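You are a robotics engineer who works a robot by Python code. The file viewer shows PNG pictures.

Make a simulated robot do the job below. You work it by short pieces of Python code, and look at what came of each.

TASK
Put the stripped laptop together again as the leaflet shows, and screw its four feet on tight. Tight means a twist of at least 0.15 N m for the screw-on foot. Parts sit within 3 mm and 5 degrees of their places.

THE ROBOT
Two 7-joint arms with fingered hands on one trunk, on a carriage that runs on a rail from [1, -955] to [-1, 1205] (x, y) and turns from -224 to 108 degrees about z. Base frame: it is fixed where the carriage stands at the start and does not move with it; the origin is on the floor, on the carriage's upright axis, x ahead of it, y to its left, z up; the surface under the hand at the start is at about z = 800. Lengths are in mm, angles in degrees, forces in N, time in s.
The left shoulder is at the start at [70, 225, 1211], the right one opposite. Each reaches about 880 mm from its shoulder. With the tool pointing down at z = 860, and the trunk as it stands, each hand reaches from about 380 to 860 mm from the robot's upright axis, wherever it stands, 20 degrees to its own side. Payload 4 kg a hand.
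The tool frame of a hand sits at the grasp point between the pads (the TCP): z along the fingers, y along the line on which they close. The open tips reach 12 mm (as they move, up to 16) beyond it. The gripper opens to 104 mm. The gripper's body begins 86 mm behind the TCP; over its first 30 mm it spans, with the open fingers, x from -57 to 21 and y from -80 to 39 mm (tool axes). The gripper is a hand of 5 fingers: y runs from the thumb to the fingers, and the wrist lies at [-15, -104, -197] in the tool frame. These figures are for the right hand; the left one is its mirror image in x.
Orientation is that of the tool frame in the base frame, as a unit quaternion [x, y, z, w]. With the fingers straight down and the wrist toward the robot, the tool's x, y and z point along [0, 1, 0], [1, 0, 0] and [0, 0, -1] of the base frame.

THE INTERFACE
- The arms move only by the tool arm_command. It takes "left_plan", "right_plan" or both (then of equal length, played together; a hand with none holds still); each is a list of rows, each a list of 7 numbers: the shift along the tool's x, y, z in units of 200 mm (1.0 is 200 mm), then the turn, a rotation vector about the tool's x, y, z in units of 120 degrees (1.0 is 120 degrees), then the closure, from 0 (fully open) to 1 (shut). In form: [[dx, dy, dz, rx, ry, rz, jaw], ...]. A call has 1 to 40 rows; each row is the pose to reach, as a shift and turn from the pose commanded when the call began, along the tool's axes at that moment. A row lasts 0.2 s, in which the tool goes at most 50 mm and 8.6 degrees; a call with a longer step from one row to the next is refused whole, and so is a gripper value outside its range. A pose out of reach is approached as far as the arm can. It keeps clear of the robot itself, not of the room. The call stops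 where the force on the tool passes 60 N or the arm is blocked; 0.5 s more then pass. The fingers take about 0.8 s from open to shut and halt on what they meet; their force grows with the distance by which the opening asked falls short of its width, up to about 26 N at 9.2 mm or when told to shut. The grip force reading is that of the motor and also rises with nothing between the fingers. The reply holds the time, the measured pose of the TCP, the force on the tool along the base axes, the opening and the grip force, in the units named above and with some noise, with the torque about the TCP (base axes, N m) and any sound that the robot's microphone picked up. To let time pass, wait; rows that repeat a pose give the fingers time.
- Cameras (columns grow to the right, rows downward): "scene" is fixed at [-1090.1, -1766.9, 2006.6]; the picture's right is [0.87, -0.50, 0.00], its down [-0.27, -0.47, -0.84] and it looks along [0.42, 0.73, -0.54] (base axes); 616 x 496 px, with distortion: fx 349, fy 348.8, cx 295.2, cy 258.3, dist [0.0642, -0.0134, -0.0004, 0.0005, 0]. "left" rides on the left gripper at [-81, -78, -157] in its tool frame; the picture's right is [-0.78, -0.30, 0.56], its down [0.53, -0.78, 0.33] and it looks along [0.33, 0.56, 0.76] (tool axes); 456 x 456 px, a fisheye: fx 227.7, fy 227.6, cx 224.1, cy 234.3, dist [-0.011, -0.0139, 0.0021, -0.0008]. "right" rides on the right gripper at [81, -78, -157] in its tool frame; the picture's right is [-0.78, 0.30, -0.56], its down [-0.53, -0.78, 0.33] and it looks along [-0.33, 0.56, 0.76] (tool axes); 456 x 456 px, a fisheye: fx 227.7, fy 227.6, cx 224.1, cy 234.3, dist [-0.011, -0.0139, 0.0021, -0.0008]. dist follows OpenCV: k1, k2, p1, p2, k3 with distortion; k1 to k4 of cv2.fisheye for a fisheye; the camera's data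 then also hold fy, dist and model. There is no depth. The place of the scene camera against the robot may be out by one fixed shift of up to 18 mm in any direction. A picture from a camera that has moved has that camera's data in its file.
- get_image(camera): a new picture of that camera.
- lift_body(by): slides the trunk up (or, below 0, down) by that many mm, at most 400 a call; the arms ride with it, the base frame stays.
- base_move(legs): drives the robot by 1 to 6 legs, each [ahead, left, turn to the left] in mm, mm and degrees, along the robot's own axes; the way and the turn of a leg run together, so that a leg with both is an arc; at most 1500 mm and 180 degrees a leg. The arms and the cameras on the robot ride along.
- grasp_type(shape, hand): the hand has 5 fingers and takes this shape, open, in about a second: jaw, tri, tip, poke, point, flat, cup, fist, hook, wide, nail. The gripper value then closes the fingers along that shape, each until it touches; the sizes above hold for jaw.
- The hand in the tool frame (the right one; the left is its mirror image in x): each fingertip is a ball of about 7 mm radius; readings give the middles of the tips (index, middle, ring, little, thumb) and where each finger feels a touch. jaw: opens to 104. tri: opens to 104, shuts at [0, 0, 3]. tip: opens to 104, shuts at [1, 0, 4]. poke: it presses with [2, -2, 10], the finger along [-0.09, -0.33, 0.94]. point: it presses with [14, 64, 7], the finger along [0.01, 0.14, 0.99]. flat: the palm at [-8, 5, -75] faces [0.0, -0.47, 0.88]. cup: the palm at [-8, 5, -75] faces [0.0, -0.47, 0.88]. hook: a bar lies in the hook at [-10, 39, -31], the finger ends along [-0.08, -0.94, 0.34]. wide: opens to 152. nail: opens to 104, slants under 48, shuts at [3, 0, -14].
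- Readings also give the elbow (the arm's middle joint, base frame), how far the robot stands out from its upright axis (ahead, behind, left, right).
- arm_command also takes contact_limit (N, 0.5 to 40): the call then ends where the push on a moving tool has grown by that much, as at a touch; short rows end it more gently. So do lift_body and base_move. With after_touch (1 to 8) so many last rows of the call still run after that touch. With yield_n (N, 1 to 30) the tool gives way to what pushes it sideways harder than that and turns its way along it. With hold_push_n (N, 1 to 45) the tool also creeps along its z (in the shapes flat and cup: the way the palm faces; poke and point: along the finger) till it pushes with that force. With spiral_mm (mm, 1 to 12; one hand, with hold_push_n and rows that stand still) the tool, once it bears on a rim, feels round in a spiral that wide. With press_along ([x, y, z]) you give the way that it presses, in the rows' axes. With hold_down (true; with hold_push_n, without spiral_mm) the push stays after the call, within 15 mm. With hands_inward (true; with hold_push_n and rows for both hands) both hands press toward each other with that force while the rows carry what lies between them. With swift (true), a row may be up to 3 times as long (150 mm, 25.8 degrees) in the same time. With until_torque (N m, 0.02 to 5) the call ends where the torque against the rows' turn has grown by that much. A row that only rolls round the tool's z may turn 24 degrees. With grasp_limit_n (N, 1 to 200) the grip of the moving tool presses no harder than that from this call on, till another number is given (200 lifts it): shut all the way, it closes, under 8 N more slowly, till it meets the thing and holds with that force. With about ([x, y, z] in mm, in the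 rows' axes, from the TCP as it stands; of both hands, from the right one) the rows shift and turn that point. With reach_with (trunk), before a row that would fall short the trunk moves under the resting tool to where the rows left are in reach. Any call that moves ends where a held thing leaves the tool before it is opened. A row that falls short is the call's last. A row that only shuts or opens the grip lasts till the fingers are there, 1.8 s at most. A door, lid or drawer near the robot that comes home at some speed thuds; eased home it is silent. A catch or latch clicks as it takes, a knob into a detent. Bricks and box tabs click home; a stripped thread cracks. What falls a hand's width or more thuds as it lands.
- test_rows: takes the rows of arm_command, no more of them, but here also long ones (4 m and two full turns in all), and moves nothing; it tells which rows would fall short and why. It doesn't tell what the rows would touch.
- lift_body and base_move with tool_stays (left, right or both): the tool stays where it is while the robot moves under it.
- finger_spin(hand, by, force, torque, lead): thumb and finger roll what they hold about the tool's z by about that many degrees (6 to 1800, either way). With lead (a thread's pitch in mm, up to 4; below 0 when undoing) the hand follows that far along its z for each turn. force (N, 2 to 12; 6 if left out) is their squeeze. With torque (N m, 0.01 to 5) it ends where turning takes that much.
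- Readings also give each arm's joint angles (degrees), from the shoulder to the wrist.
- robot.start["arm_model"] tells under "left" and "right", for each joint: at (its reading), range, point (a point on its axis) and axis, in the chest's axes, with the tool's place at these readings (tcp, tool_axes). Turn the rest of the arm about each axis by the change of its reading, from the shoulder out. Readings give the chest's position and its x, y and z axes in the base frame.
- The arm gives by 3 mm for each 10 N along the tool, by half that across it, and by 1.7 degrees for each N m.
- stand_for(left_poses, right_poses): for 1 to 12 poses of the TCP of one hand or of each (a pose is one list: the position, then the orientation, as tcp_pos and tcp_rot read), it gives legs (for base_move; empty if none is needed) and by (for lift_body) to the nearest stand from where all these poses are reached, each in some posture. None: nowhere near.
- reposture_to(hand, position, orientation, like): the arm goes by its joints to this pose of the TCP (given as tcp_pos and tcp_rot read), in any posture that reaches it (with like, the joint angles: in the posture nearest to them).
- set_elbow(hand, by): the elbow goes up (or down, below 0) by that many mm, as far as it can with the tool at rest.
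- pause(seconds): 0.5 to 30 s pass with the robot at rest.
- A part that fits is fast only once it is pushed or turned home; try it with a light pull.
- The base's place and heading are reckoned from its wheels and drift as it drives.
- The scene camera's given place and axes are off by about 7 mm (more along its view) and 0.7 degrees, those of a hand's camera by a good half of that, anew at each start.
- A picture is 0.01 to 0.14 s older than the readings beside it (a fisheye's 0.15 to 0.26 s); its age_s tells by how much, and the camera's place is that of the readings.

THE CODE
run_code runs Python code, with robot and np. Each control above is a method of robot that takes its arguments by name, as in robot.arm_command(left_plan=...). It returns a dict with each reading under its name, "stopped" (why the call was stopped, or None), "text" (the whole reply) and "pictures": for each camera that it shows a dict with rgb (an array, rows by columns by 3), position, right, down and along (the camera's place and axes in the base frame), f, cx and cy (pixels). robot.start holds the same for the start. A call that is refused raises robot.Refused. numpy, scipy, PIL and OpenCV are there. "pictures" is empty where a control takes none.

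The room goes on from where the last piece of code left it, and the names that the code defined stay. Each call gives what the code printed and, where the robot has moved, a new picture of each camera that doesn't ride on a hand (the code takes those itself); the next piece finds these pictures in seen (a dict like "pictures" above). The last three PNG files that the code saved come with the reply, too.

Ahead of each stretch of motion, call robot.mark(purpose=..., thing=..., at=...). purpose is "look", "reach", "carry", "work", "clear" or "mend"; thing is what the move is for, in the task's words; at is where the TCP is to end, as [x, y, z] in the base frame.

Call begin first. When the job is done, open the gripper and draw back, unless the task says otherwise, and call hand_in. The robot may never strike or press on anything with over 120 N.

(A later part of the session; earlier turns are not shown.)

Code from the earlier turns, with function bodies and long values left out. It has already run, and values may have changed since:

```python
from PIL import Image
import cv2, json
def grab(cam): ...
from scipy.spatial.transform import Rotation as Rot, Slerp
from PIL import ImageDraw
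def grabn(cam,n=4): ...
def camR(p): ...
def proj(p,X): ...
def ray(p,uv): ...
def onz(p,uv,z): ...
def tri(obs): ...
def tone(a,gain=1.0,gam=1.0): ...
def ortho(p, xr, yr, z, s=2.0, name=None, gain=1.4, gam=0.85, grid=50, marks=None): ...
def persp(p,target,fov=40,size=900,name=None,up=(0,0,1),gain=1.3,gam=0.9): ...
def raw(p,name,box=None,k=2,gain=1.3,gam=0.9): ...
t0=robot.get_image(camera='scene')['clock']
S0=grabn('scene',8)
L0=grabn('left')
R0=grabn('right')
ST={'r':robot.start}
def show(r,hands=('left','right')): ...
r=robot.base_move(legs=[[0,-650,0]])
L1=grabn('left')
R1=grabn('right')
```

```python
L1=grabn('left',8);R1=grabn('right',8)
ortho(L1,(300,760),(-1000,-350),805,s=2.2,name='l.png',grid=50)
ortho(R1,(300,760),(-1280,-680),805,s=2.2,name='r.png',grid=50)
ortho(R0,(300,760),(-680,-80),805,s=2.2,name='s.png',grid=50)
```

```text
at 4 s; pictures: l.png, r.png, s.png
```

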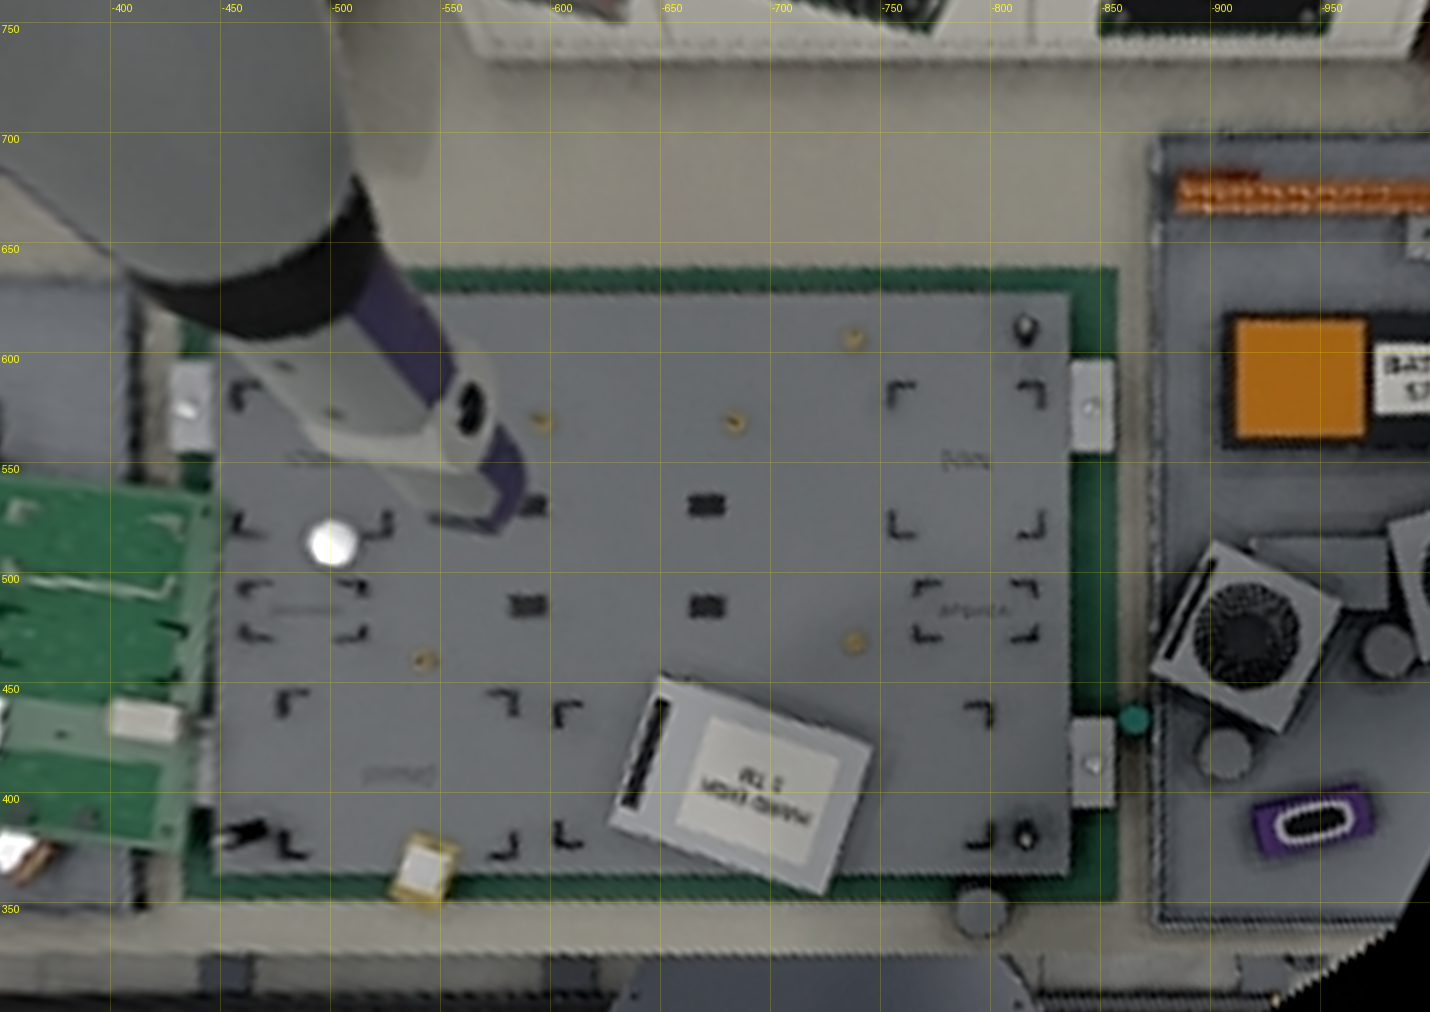

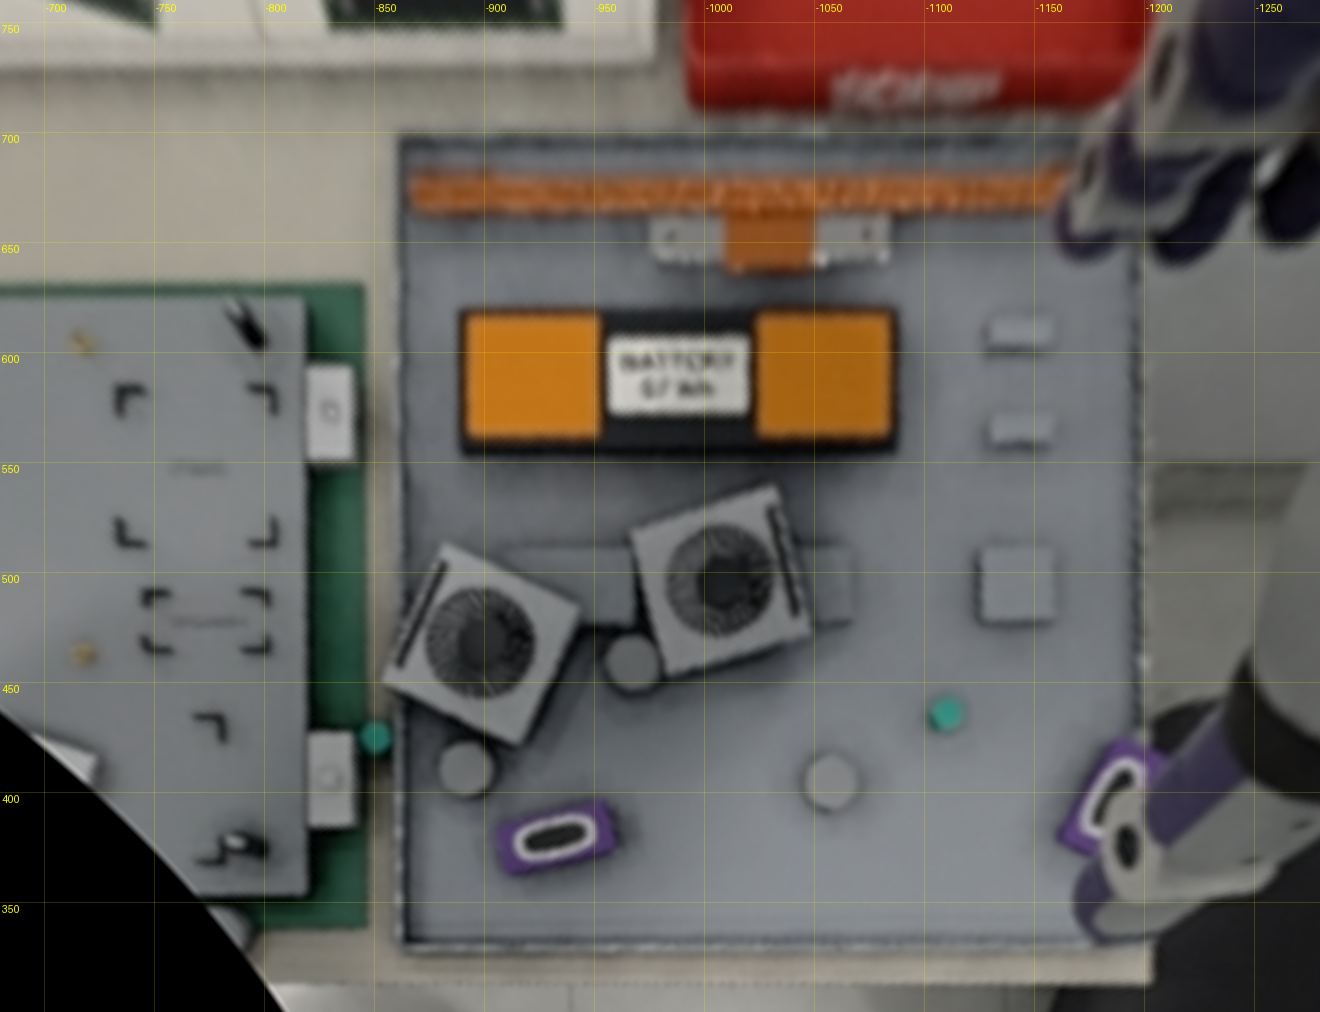

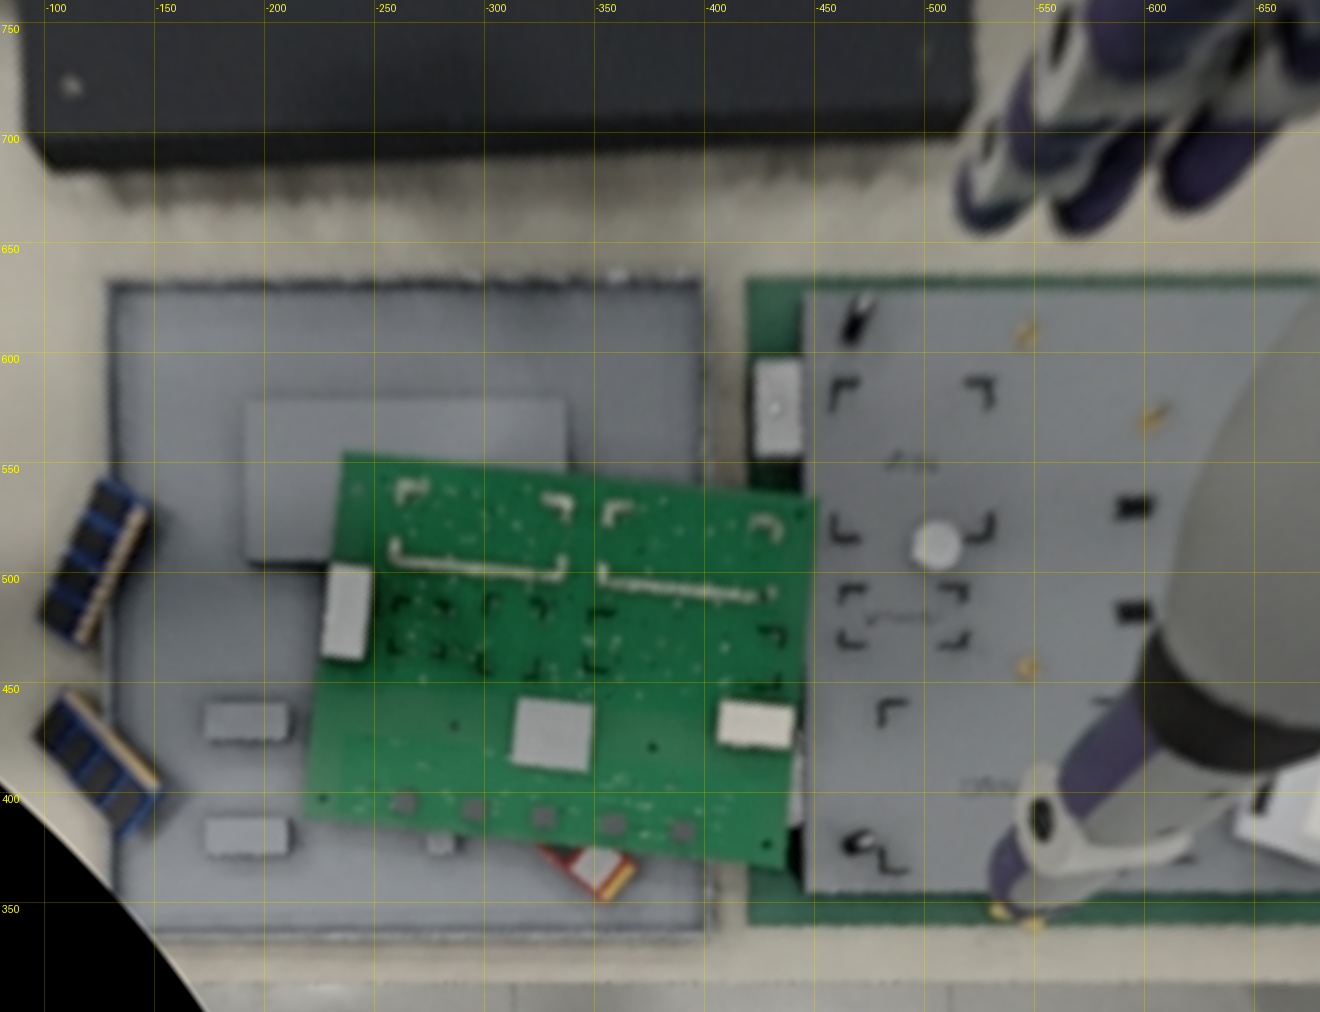

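```python
A=np.array
def pose(h,r=None):
    r=r or ST['r']; return A(r[h+'_tcp_pos'],float),Rot.from_quat(r[h+'_tcp_rot'])
DOWN=Rot.from_matrix(A([[0,1,0],[1,0,0],[0,0,-1]],float).T)
def Rz(a): return Rot.from_euler('z',a,degrees=True)
def Rx(a): return Rot.from_euler('x',a,degrees=True)
def Ry(a): return Rot.from_euler('y',a,degrees=True)
def dn(yaw): return Rz(yaw)*DOWN
JAW={'left':0.0,'right':0.0}
def path(h,wps,v=40.,w=7.5,rnd=40.,n=None,ease=True,start=None):
    """wps: list of (pos,Rot|None,jaw|None); gives list of (pos,Rot,jaw) rows, corners rounded"""
    p0,R0_=start[:2] if start else pose(h); j0=start[2] if start else JAW[h]
    ps=[p0];Rs=[R0_];js=[j0]
    for wp in wps:
        wp=list(wp)+[None]*(3-len(wp))
        ps.append(ps[-1] if wp[0] is None else A(wp[0],float));Rs.append(Rs[-1] if wp[1] is None else wp[1]);js.append(js[-1] if wp[2] is None else wp[2])
    L=[max(np.linalg.norm(ps[i+1]-ps[i])/v,np.degrees((Rs[i].inv()*Rs[i+1]).magnitude())/w,abs(js[i+1]-js[i])/0.3,1e-3) for i in range(len(ps)-1)]
    T=np.r_[0,np.cumsum(L)]; sl=Slerp(T,Rot.concatenate(Rs)); ps=A(ps)
    def lin(t): return A([np.interp(t,T,ps[:,k]) for k in range(3)])
    def pos(t):
        for i in range(1,len(T)-1):
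            la=np.linalg.norm(ps[i]-ps[i-1]);lb=np.linalg.norm(ps[i+1]-ps[i])
            if min(la,lb)<1e-6: continue
            d=min(rnd,la*.45,lb*.45); ta=T[i]-L[i-1]*d/la; tb=T[i]+L[i]*d/lb
            if ta<t<tb:
                s=(t-ta)/(tb-ta); return (1-s)**2*lin(ta)+2*s*(1-s)*ps[i]+s*s*lin(tb)
        return lin(t)
    if n is None: n=int(np.ceil(T[-1]+(1.5 if ease and T[-1]>1.2 else 0)))
    n=max(n,1)
    wts=np.ones(n)
    if ease and n>=3:
        wts[0]=.55;wts[-1]=.35
        if n>=4: wts[-2]=.75
    ts=np.cumsum(wts)/wts.sum()*T[-1]; ts=np.minimum(ts,T[-1])
    return [(pos(t),sl(t),float(np.interp(t,T,js))) for t in ts]
def torows(h,pl):
    p0,R0_=pose(h)
    return [[*map(float,R0_.inv().apply(p-p0)/200),*map(float,np.degrees((R0_.inv()*R).as_rotvec())/120),float(np.clip(j,0,1))] for p,R,j in pl]
LOG=[]
def run(plans,quiet=False,**kw):
    N=max(len(v) for v in plans.values())
    args={}
    for h,pl in plans.items():
        pl=list(pl)+[pl[-1]]*(N-len(pl)); args[h+'_plan']=torows(h,pl)
    r=robot.arm_command(**args,**kw); ST['r']=r
    for h,pl in plans.items(): JAW[h]=pl[-1][2]
    LOG.append(r['text'])
    if not quiet: rep(r,list(plans))
    return r
KNOWN=('clock','left_','right_','trunk travel','robot x','stands out','chest ')
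def rep(r,hs):
    ex=[l for l in r['text'].split('\n') if not l.startswith(KNOWN)]
    print('t',r.get('clock'),'stopped:',r.get('stopped'),ex if ex else '')
    for h in hs:
        p,R=pose(h,r); e=(R*DOWN.inv()).as_euler('zyx',degrees=True)
        print(' ',h,p,'yaw/ry/rx',np.round(e,1),'F',r[h+'_wrist_force'],'T',r[h+'_torque'],'gap',r[h+'_finger_gap'],'gf',r[h+'_grasp_force'],'J',np.round(r[h+'_joint angles']).astype(int).tolist())
        for k in r:
            if k.startswith(h) and k[len(h)+1:] not in ('tcp_pos','tcp_rot','wrist_force','torque','finger_gap','grasp_force','shape','fingertips','joint angles','elbow'): print('   ',k,r[k])
def go(h,wps,v=40.,w=7.5,rnd=40.,hold=0,**kw):
    pl=path(h,wps,v,w,rnd); pl+=[pl[-1]]*hold
    return run({h:pl},**kw)
def test(h,wps,**kw):
    r=robot.test_rows(**{h+'_plan':torows(h,path(h,wps,**kw))}); return r['text']
c_tr=tri([(L1,(298,66.5)),(R1,(260,58.5))]);c_bl=tri([(L1,(231.3,270.3)),(R1,(58,80))]);c_br=tri([(L1,(365,179)),(R1,(179.5,154))])
print(c_tr,c_bl,c_br,sep='\n')
```

```text
(array([ 859.78339579, -978.18168149, 1076.96152278]), [array([-0.,  0.]), array([ 0., -0.])])
(array([ 716.82184638, -577.33877772,  825.06371306]), [array([-0.5,  2.8]), array([ 2.5, -0.6])])
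(array([ 723.10118997, -979.20275951,  818.87137523]), [array([-0.1,  0.6]), array([ 0.6, -0.1])])
at 4 s; pictures: none, as the robot has not moved
```

```python
from scipy.optimize import minimize, least_squares
from matplotlib.path import Path as MPath
```

```text
Traceback (most recent call last):
  File "code7", line 3, in <module>
    from matplotlib.path import Path as MPath
ModuleNotFoundError: No module named 'matplotlib'
at 4 s; pictures: none, as the robot has not moved
```

```python
from scipy.optimize import minimize, least_squares
pL,RL=pose('left');pR,RR=pose('right')
CAM={}
for h,p,(tp,tR) in (('left',L1,(pL,RL)),('right',R1,(pR,RR))):
    CAM[h]=(tR.inv().apply(p['position']-tp), camR(p)@tR.as_matrix())
    print(h,np.round(CAM[h][0],1),np.round(CAM[h][1],3))
def vcam(h,p,R):
    q={k:v for k,v in L1.items() if k!='rgb'}; M=CAM[h][1]@R.as_matrix().T
    q.update(position=p+R.apply(CAM[h][0]),right=M[0],down=M[1],along=M[2]); return q
maskL=A([(0,265),(55,268),(150,188),(180,193),(224,212),(224,232),(195,245),(215,290),(268,330),(262,352),(200,335),(150,320),(120,380),(100,456),(0,456)],np.float32)
LO=A([720,-577,820.]);LU=A([0,-1,0.])*402;LV=A([140,0,257.]);LN=np.cross(LU,LV);LN/=np.linalg.norm(LN);print(LN)
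HP=A([[-6,59,3],[11,59,4],[28,60,0],[43,57,-19],[0,-60,2],[-12,66,-30],[50,62,-40],[-14,45,-75],[50,40,-80],[-81,-78,-157],[15,-104,-197]],float)
def cost(x,u0,u1,ret=False):
    R=Rot.from_rotvec(np.radians(x[3:]))*DOWN;p=x[:3]
    q=vcam('left',p,R)
    G=A([LO+u*LU+v*LV for u in np.linspace(u0,u1,5) for v in np.linspace(.33,.86,4)])
    uv=proj(q,G);d=G-q['position'];D=np.linalg.norm(d,axis=1)
    off=np.degrees(np.arccos(d@q['along']/D)); ob=np.abs(d@LN)/D
    c=np.mean(D/np.sqrt(ob))
    pen=np.sum(np.maximum(off-57,0)**2)+np.sum(np.maximum(8-uv,0)**2)*.1+np.sum(np.maximum(uv-447,0)**2)*.1
    for t in uv: pen+=max(cv2.pointPolygonTest(maskL,(float(t[0]),float(t[1])),True)+3,0)**2*.3
    H=p+R.apply(HP); cl=(H-LO)@LN
    pen+=np.sum(np.maximum(38-cl,0)**2)+np.sum(np.maximum(885-H[:,2],0)**2)
    if ret: return c,pen,cl.min(),H[:,2].min()
    return c+pen+0.004*np.sum(x[3:]**2)
VW=[]
for u0,u1 in((.5,.98),(.2,.6)):
    best=None
    for k in range(6):
        rng=np.random.default_rng(k)
        x0=np.r_[680,-577-402*(u0+u1)/2+120,930,0,0,25]+rng.normal(0,10,6)
        o=minimize(cost,x0,args=(u0,u1),method='Powell')
        if best is None or o.fun<best.fun: best=o
    x=best.x;print(np.round(x),cost(x,u0,u1,True));VW.append((x[:3],Rot.from_rotvec(np.radians(x[3:]))*DOWN))
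print(test('left',VW))
```

```text
left [ -80.8  -78.4 -157.6] [[-0.774 -0.294  0.56 ]
 [ 0.535 -0.777  0.332]
 [ 0.337  0.557  0.759]]
right [  81.8  -79.1 -156.3] [[-0.776  0.297 -0.556]
 [-0.537 -0.775  0.334]
 [-0.332  0.558  0.761]]
[-0.87815661  0.          0.47837325]
[ 668. -877.  926.  -28.   17.   18.] (np.float64(239.66782600793977), np.float64(0.5820946114749782), np.float64(37.77230795907923), np.float64(893.9674089190197))
[ 722. -644.  985.   24.  -21.   19.] (np.float64(226.11213345454013), np.float64(0.7054233127181544), np.float64(37.591842153517035), np.float64(958.9449681331928))
every row is in reach
left fingertips at the last pose, as now bent (base frame): [[776.0, -632.0, 1005.0], [771.0, -617.0, 1010.0], [764.0, -604.0, 1019.0], [751.0, -600.0, 1039.0], [670.0, -655.0, 960.0]]
at 4 s; pictures: scene
```

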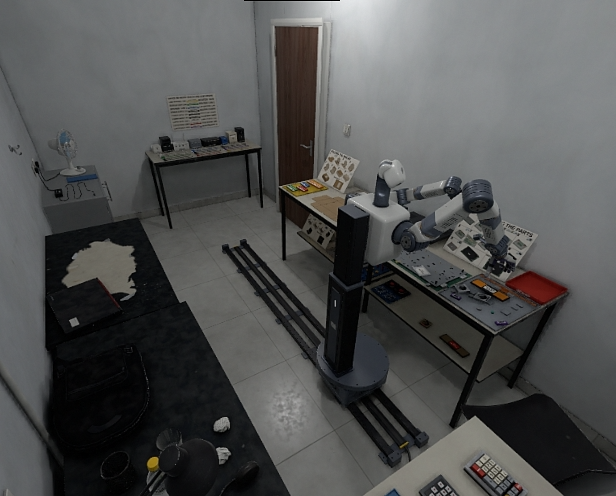

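```python
res=[]
for k in range(10):
    rng=np.random.default_rng(k)
    x0=np.r_[722,-644,985,24,-21,19]+rng.normal(0,15,6)
    o=minimize(lambda x:cost(x,.2,.6)-0.0032*np.sum(x[3:]**2),x0,method='Nelder-Mead',options=dict(maxiter=2500))
    print(np.round(o.x),np.round(cost(o.x,.2,.6,True),1))
```

```text
[ 748. -669.  963.   -3.  -49.   48.] [2.183e+02 7.000e-01 3.770e+01 9.227e+02]
[ 748. -669.  963.   -3.  -49.   48.] [2.183e+02 7.000e-01 3.770e+01 9.227e+02]
[ 709. -772.  934.  -47.    5.   87.] [2.206e+02 8.000e-01 3.770e+01 8.899e+02]
[ 748. -669.  963.   -3.  -49.   48.] [2.183e+02 7.000e-01 3.770e+01 9.227e+02]
[ 750. -673.  962.   -0.  -50.   50.] [2.186e+02 8.000e-01 3.770e+01 9.209e+02]
[ 748. -669.  963.   -3.  -49.   48.] [2.183e+02 7.000e-01 3.770e+01 9.227e+02]
[ 748. -669.  963.   -3.  -49.   48.] [2.183e+02 7.000e-01 3.770e+01 9.227e+02]
[ 795. -709. 1053.   50.  -66.  -27.] [2.182e+02 9.000e-01 3.770e+01 9.640e+02]
[ 748. -669.  963.   -3.  -49.   48.] [2.183e+02 7.000e-01 3.770e+01 9.227e+02]
[ 748. -669.  963.   -3.  -49.   48.] [2.183e+02 7.000e-01 3.770e+01 9.227e+02]
at 4 s; pictures: none, as the robot has not moved
```

```python
def leaf(p,u0,u1,v0,v1,s=5,name=None,gain=1.45,gam=1.0):
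    nu=np.linalg.norm(LU);nv=np.linalg.norm(LV)
    W=int((u1-u0)*nu*s);H=int((v1-v0)*nv*s)
    us=u0+(np.arange(W)+.5)/W*(u1-u0);vs=v1-(np.arange(H)+.5)/H*(v1-v0)
    X=LO+us[None,:,None]*LU+vs[:,None,None]*LV
    uv=proj(p,X).astype(np.float32)
    o=cv2.remap(np.asarray(p['rgb'],np.float32),uv[...,0],uv[...,1],cv2.INTER_LANCZOS4)
    im=Image.fromarray(tone(o,gain,gam))
    if name: im.save(name)
    return im
VIEWS={'L1':('left',L1,pose('left')),'R1':('right',R1,pose('right'))}
def snap(h,name,n=6):
    p=grabn(h,n); VIEWS[name]=(h,p,pose(h)); return p
Rv=VW[1][1]
robot.mark(purpose='look',thing='leaflet',at=[722,-800,985])
go('left',[([722,-800,985],Rv)])
LA=snap('left','LA',10)
raw(LA,'l.png');leaf(LA,.38,1,.3,.92,s=6,name='s.png')
```

```text
t 5.7 stopped: None ["left hand out of reach, approached as far as the arm can: row 6 (row 6: the arm would meet the robot's body; short by 34.0 mm and 5.0 degrees)", "left joints allow a turn about the tool's z of: [100.0, 0.0]"]
  left [ 670.7 -775.3 1031.5] yaw/ry/rx [ 14.9 -12.2  18.6] F [0.2, -0.2, 0.0] T [0.01, 0.03, 0.0] gap 103.7 gf 0.0 J [88, -21, -90, 44, 33, -91, 74]
    left hand out of reach, approached as far as the arm can row 6 (row 6: the arm would meet the robot's body; short by 34.0 mm and 5.0 degrees)
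    left joints allow a turn about the tool's z of [100.0, 0.0]
at 6 s; pictures: scene, l.png, s.png
```

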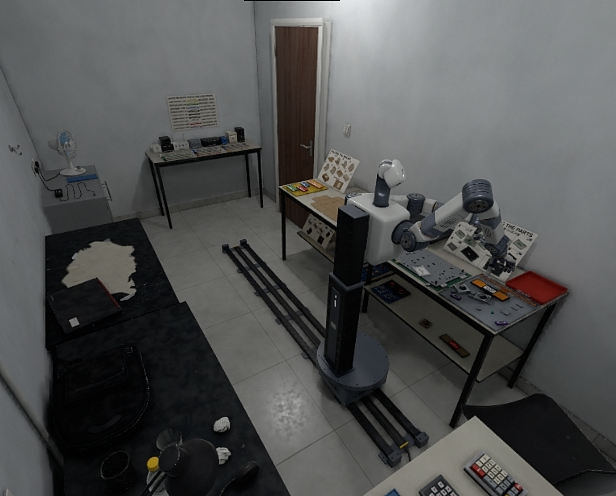

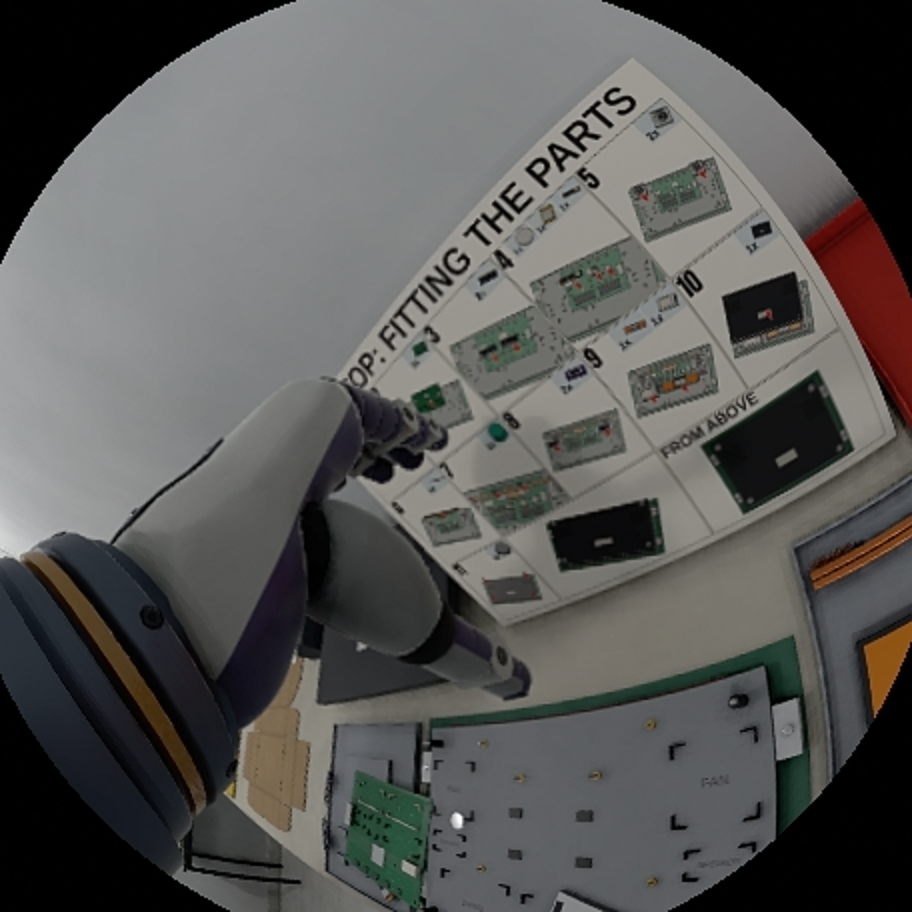

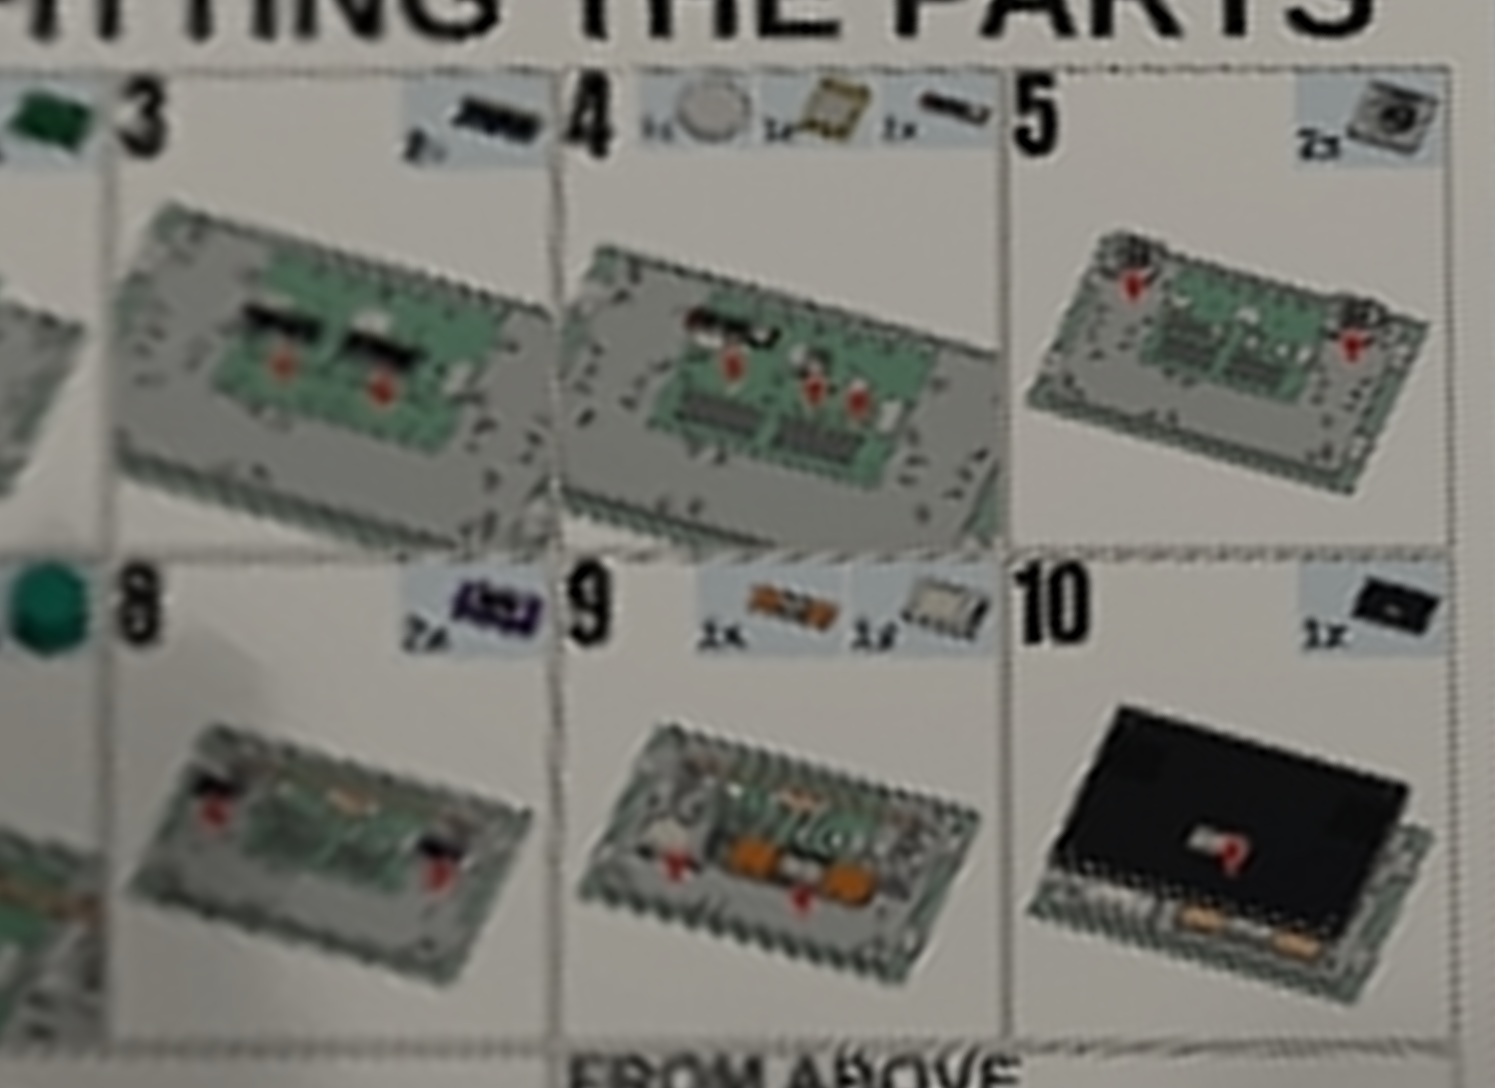

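```python
for y in (-760,-730,-700,-670):
    print(y,test('left',[([722,y,985],Rv)]).split('\n')[0])
leaf(LA,.0,1,.0,.36,s=4,name='s.png')
```

```text
-760 left hand would fall short: row 1, 2, 3, 4 (row 1: the arm would meet the robot's body; short by 13.0 mm and 2.0 degrees; no clear posture reaches the last pose from here; it does with the tool turned by [-11.0, -23.0, -16.0] degrees about the base axes; with reach_with the robot looks for a place from which the rows are in reach)
-730 left hand would fall short: row 1, 2, 3, 4 (row 1: the arm would meet the robot's body; short by 10.0 mm and 1.0 degrees; no clear posture reaches the last pose from here; it does with the tool turned by [-5.0, -12.0, -8.0] degrees about the base axes; with reach_with the robot looks for a place from which the rows are in reach)
-700 every row is in reach
-670 every row is in reach
at 6 s; pictures: scene, s.png
```

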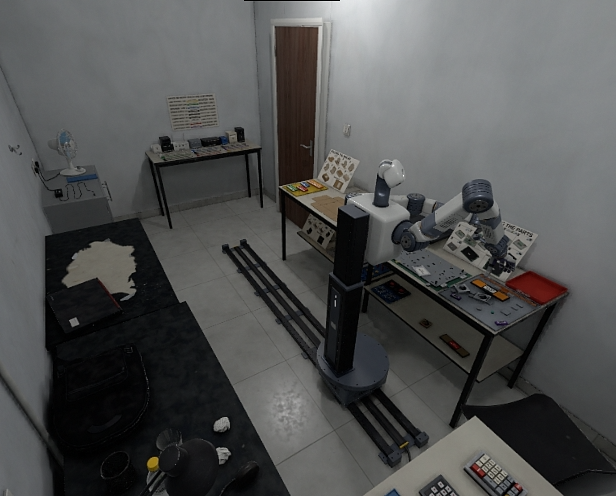

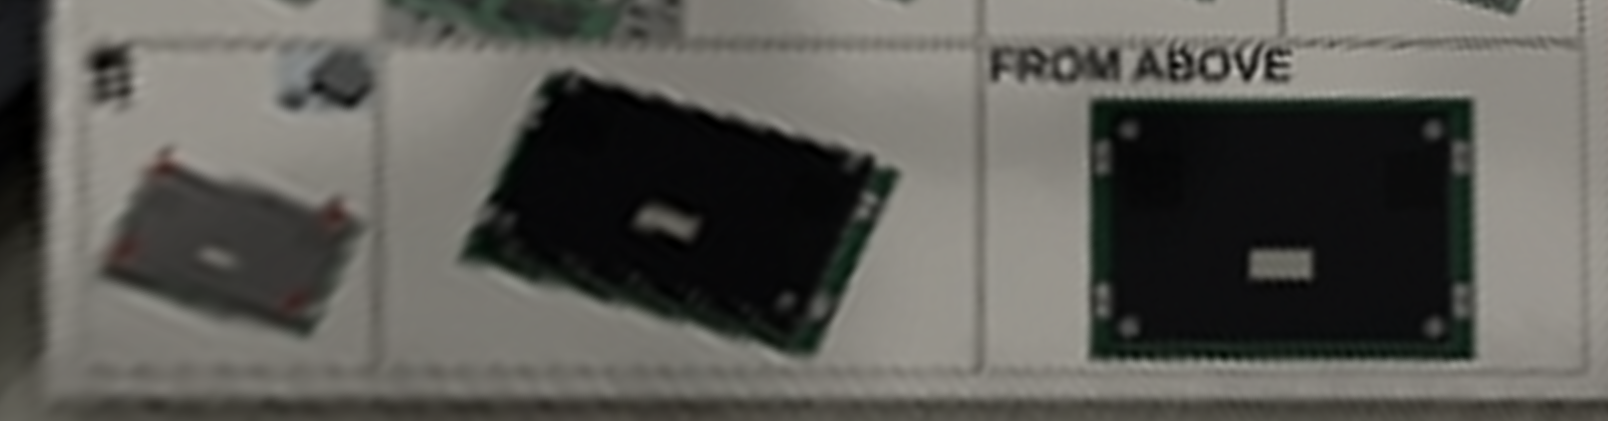

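```python
robot.mark(purpose='look',thing='leaflet',at=[722,-685,985])
go('left',[([722,-685,985],Rv)])
LB=snap('left','LB',10)
raw(LB,'l.png');leaf(LB,.0,.62,.3,.92,s=6,name='s.png');leaf(LB,.38,1,.3,.92,s=6,name='r.png')
```

```text
t 7.2 stopped: None ["left joints allow a turn about the tool's z of: [100.0, -10.0]"]
  left [ 720.7 -686.2  989.3] yaw/ry/rx [ 23.6 -15.8  27.9] F [-1.0, 0.0, -1.0] T [-0.02, 0.04, -0.02] gap 103.7 gf 0.0 J [83, -15, -97, 43, 25, -90, 78]
    left joints allow a turn about the tool's z of [100.0, -10.0]
at 7 s; pictures: scene, l.png, s.png, r.png
```

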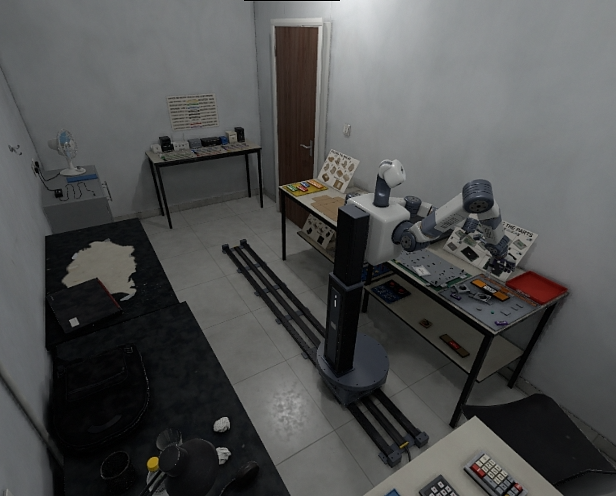

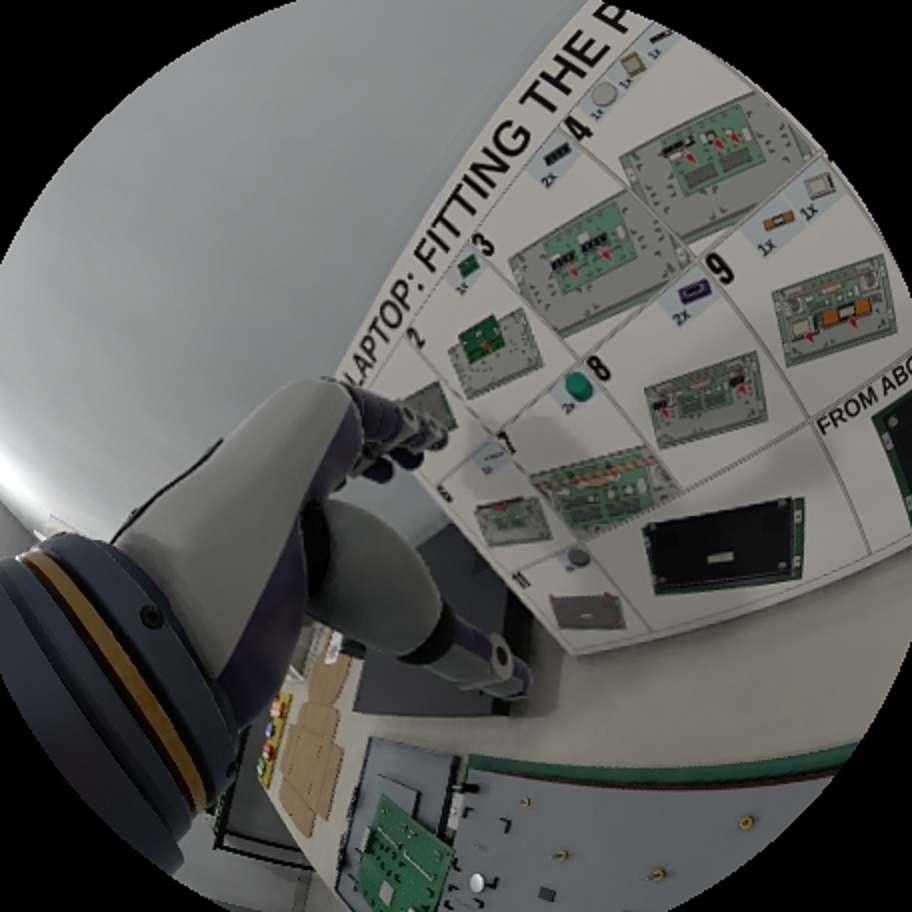

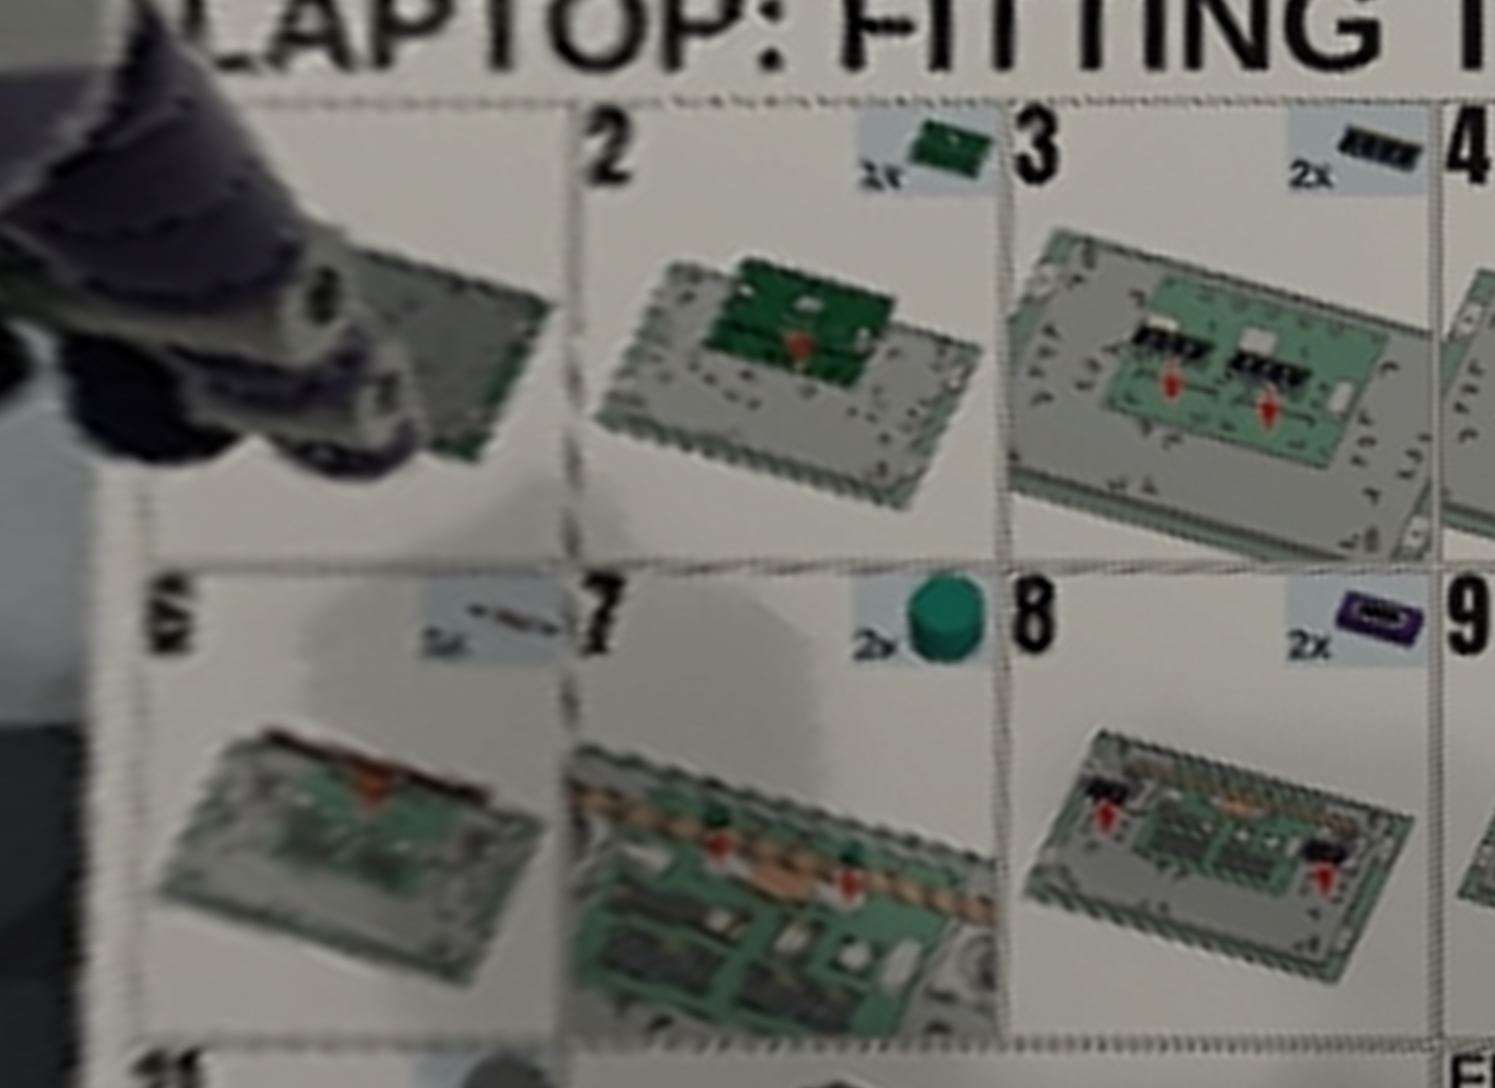

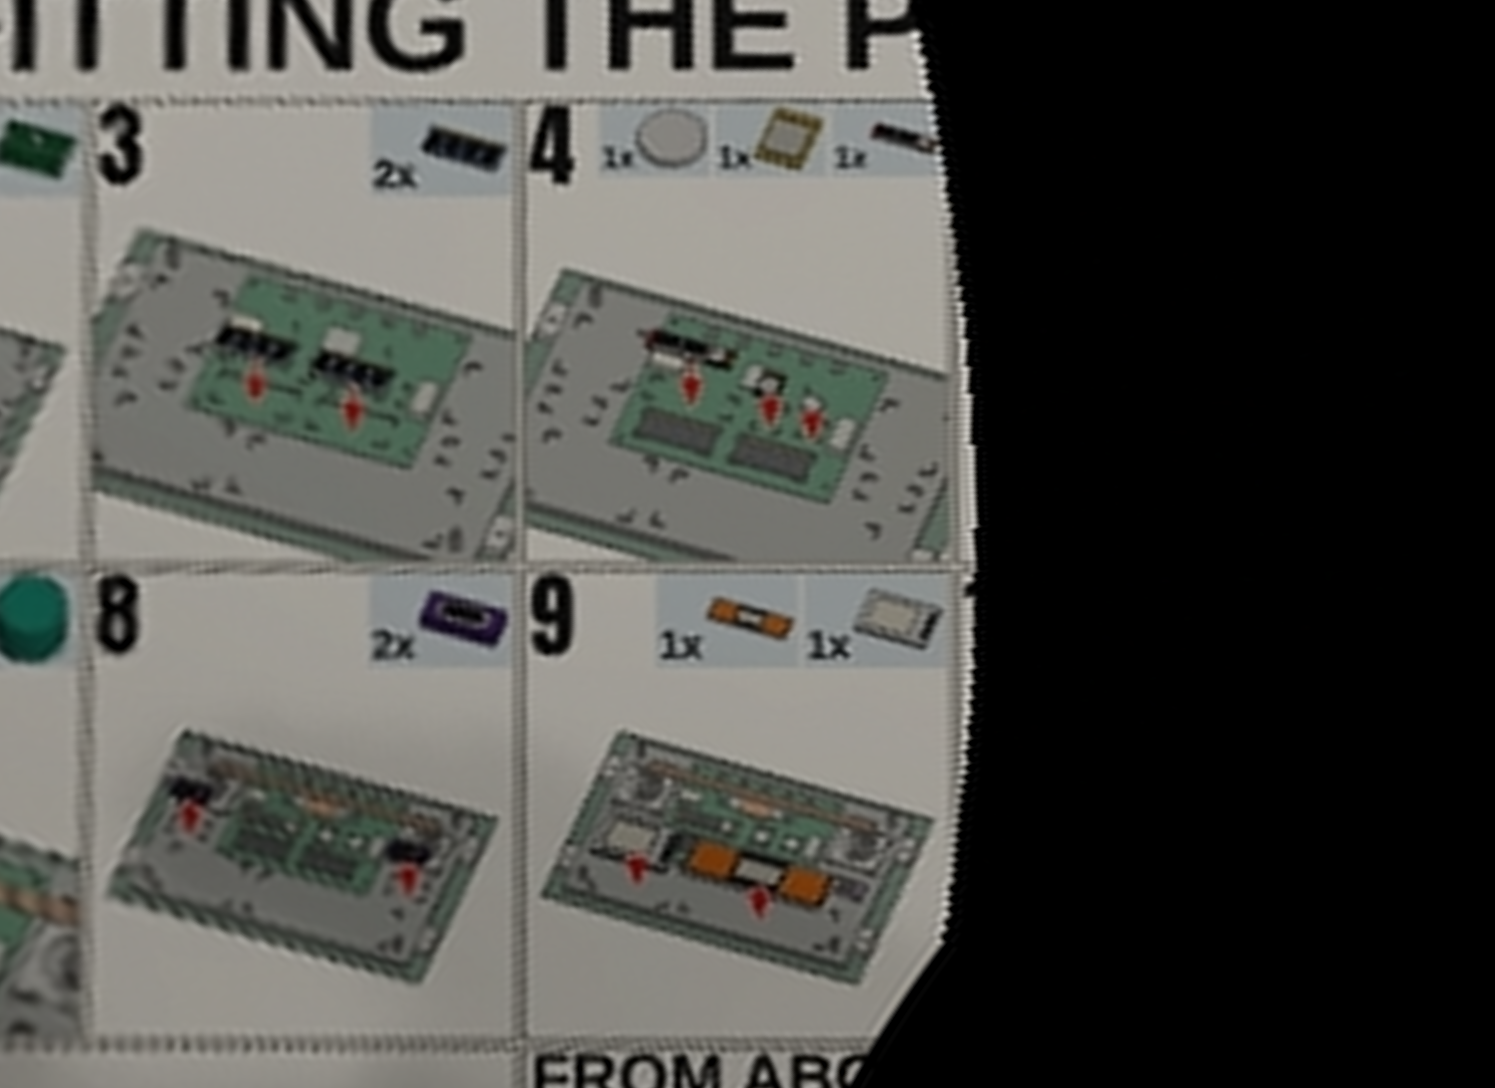

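```python
def sheet(ims,name,cols=2):
    w=max(i.width for i in ims);h=max(i.height for i in ims);rows=-(-len(ims)//cols)
    S=Image.new('RGB',(w*cols,h*rows))
    for k,i in enumerate(ims): S.paste(i,((k%cols)*w,(k//cols)*h))
    S.save(name)
sheet([leaf(LB,.6,.8,.6,.88,s=9,gain=1.7),leaf(LA,.78,.99,.6,.88,s=9,gain=1.7),leaf(LB,.22,.42,.3,.58,s=9,gain=1.9),leaf(LB,.6,.8,.3,.58,s=9,gain=1.7)],'s.png')
sheet([leaf(LB,.53,.63,.8,.88,s=18,gain=1.8),leaf(LA,.89,.99,.8,.88,s=18,gain=1.8),leaf(LB,.64,.74,.8,.88,s=18,gain=1.8),leaf(LA,.7,.8,.8,.88,s=18,gain=1.8),leaf(LB,.7,.8,.52,.6,s=18,gain=1.8),leaf(LB,.53,.63,.52,.6,s=18,gain=1.8)],'r.png')
```

```text
at 7 s; pictures: s.png, r.png
```

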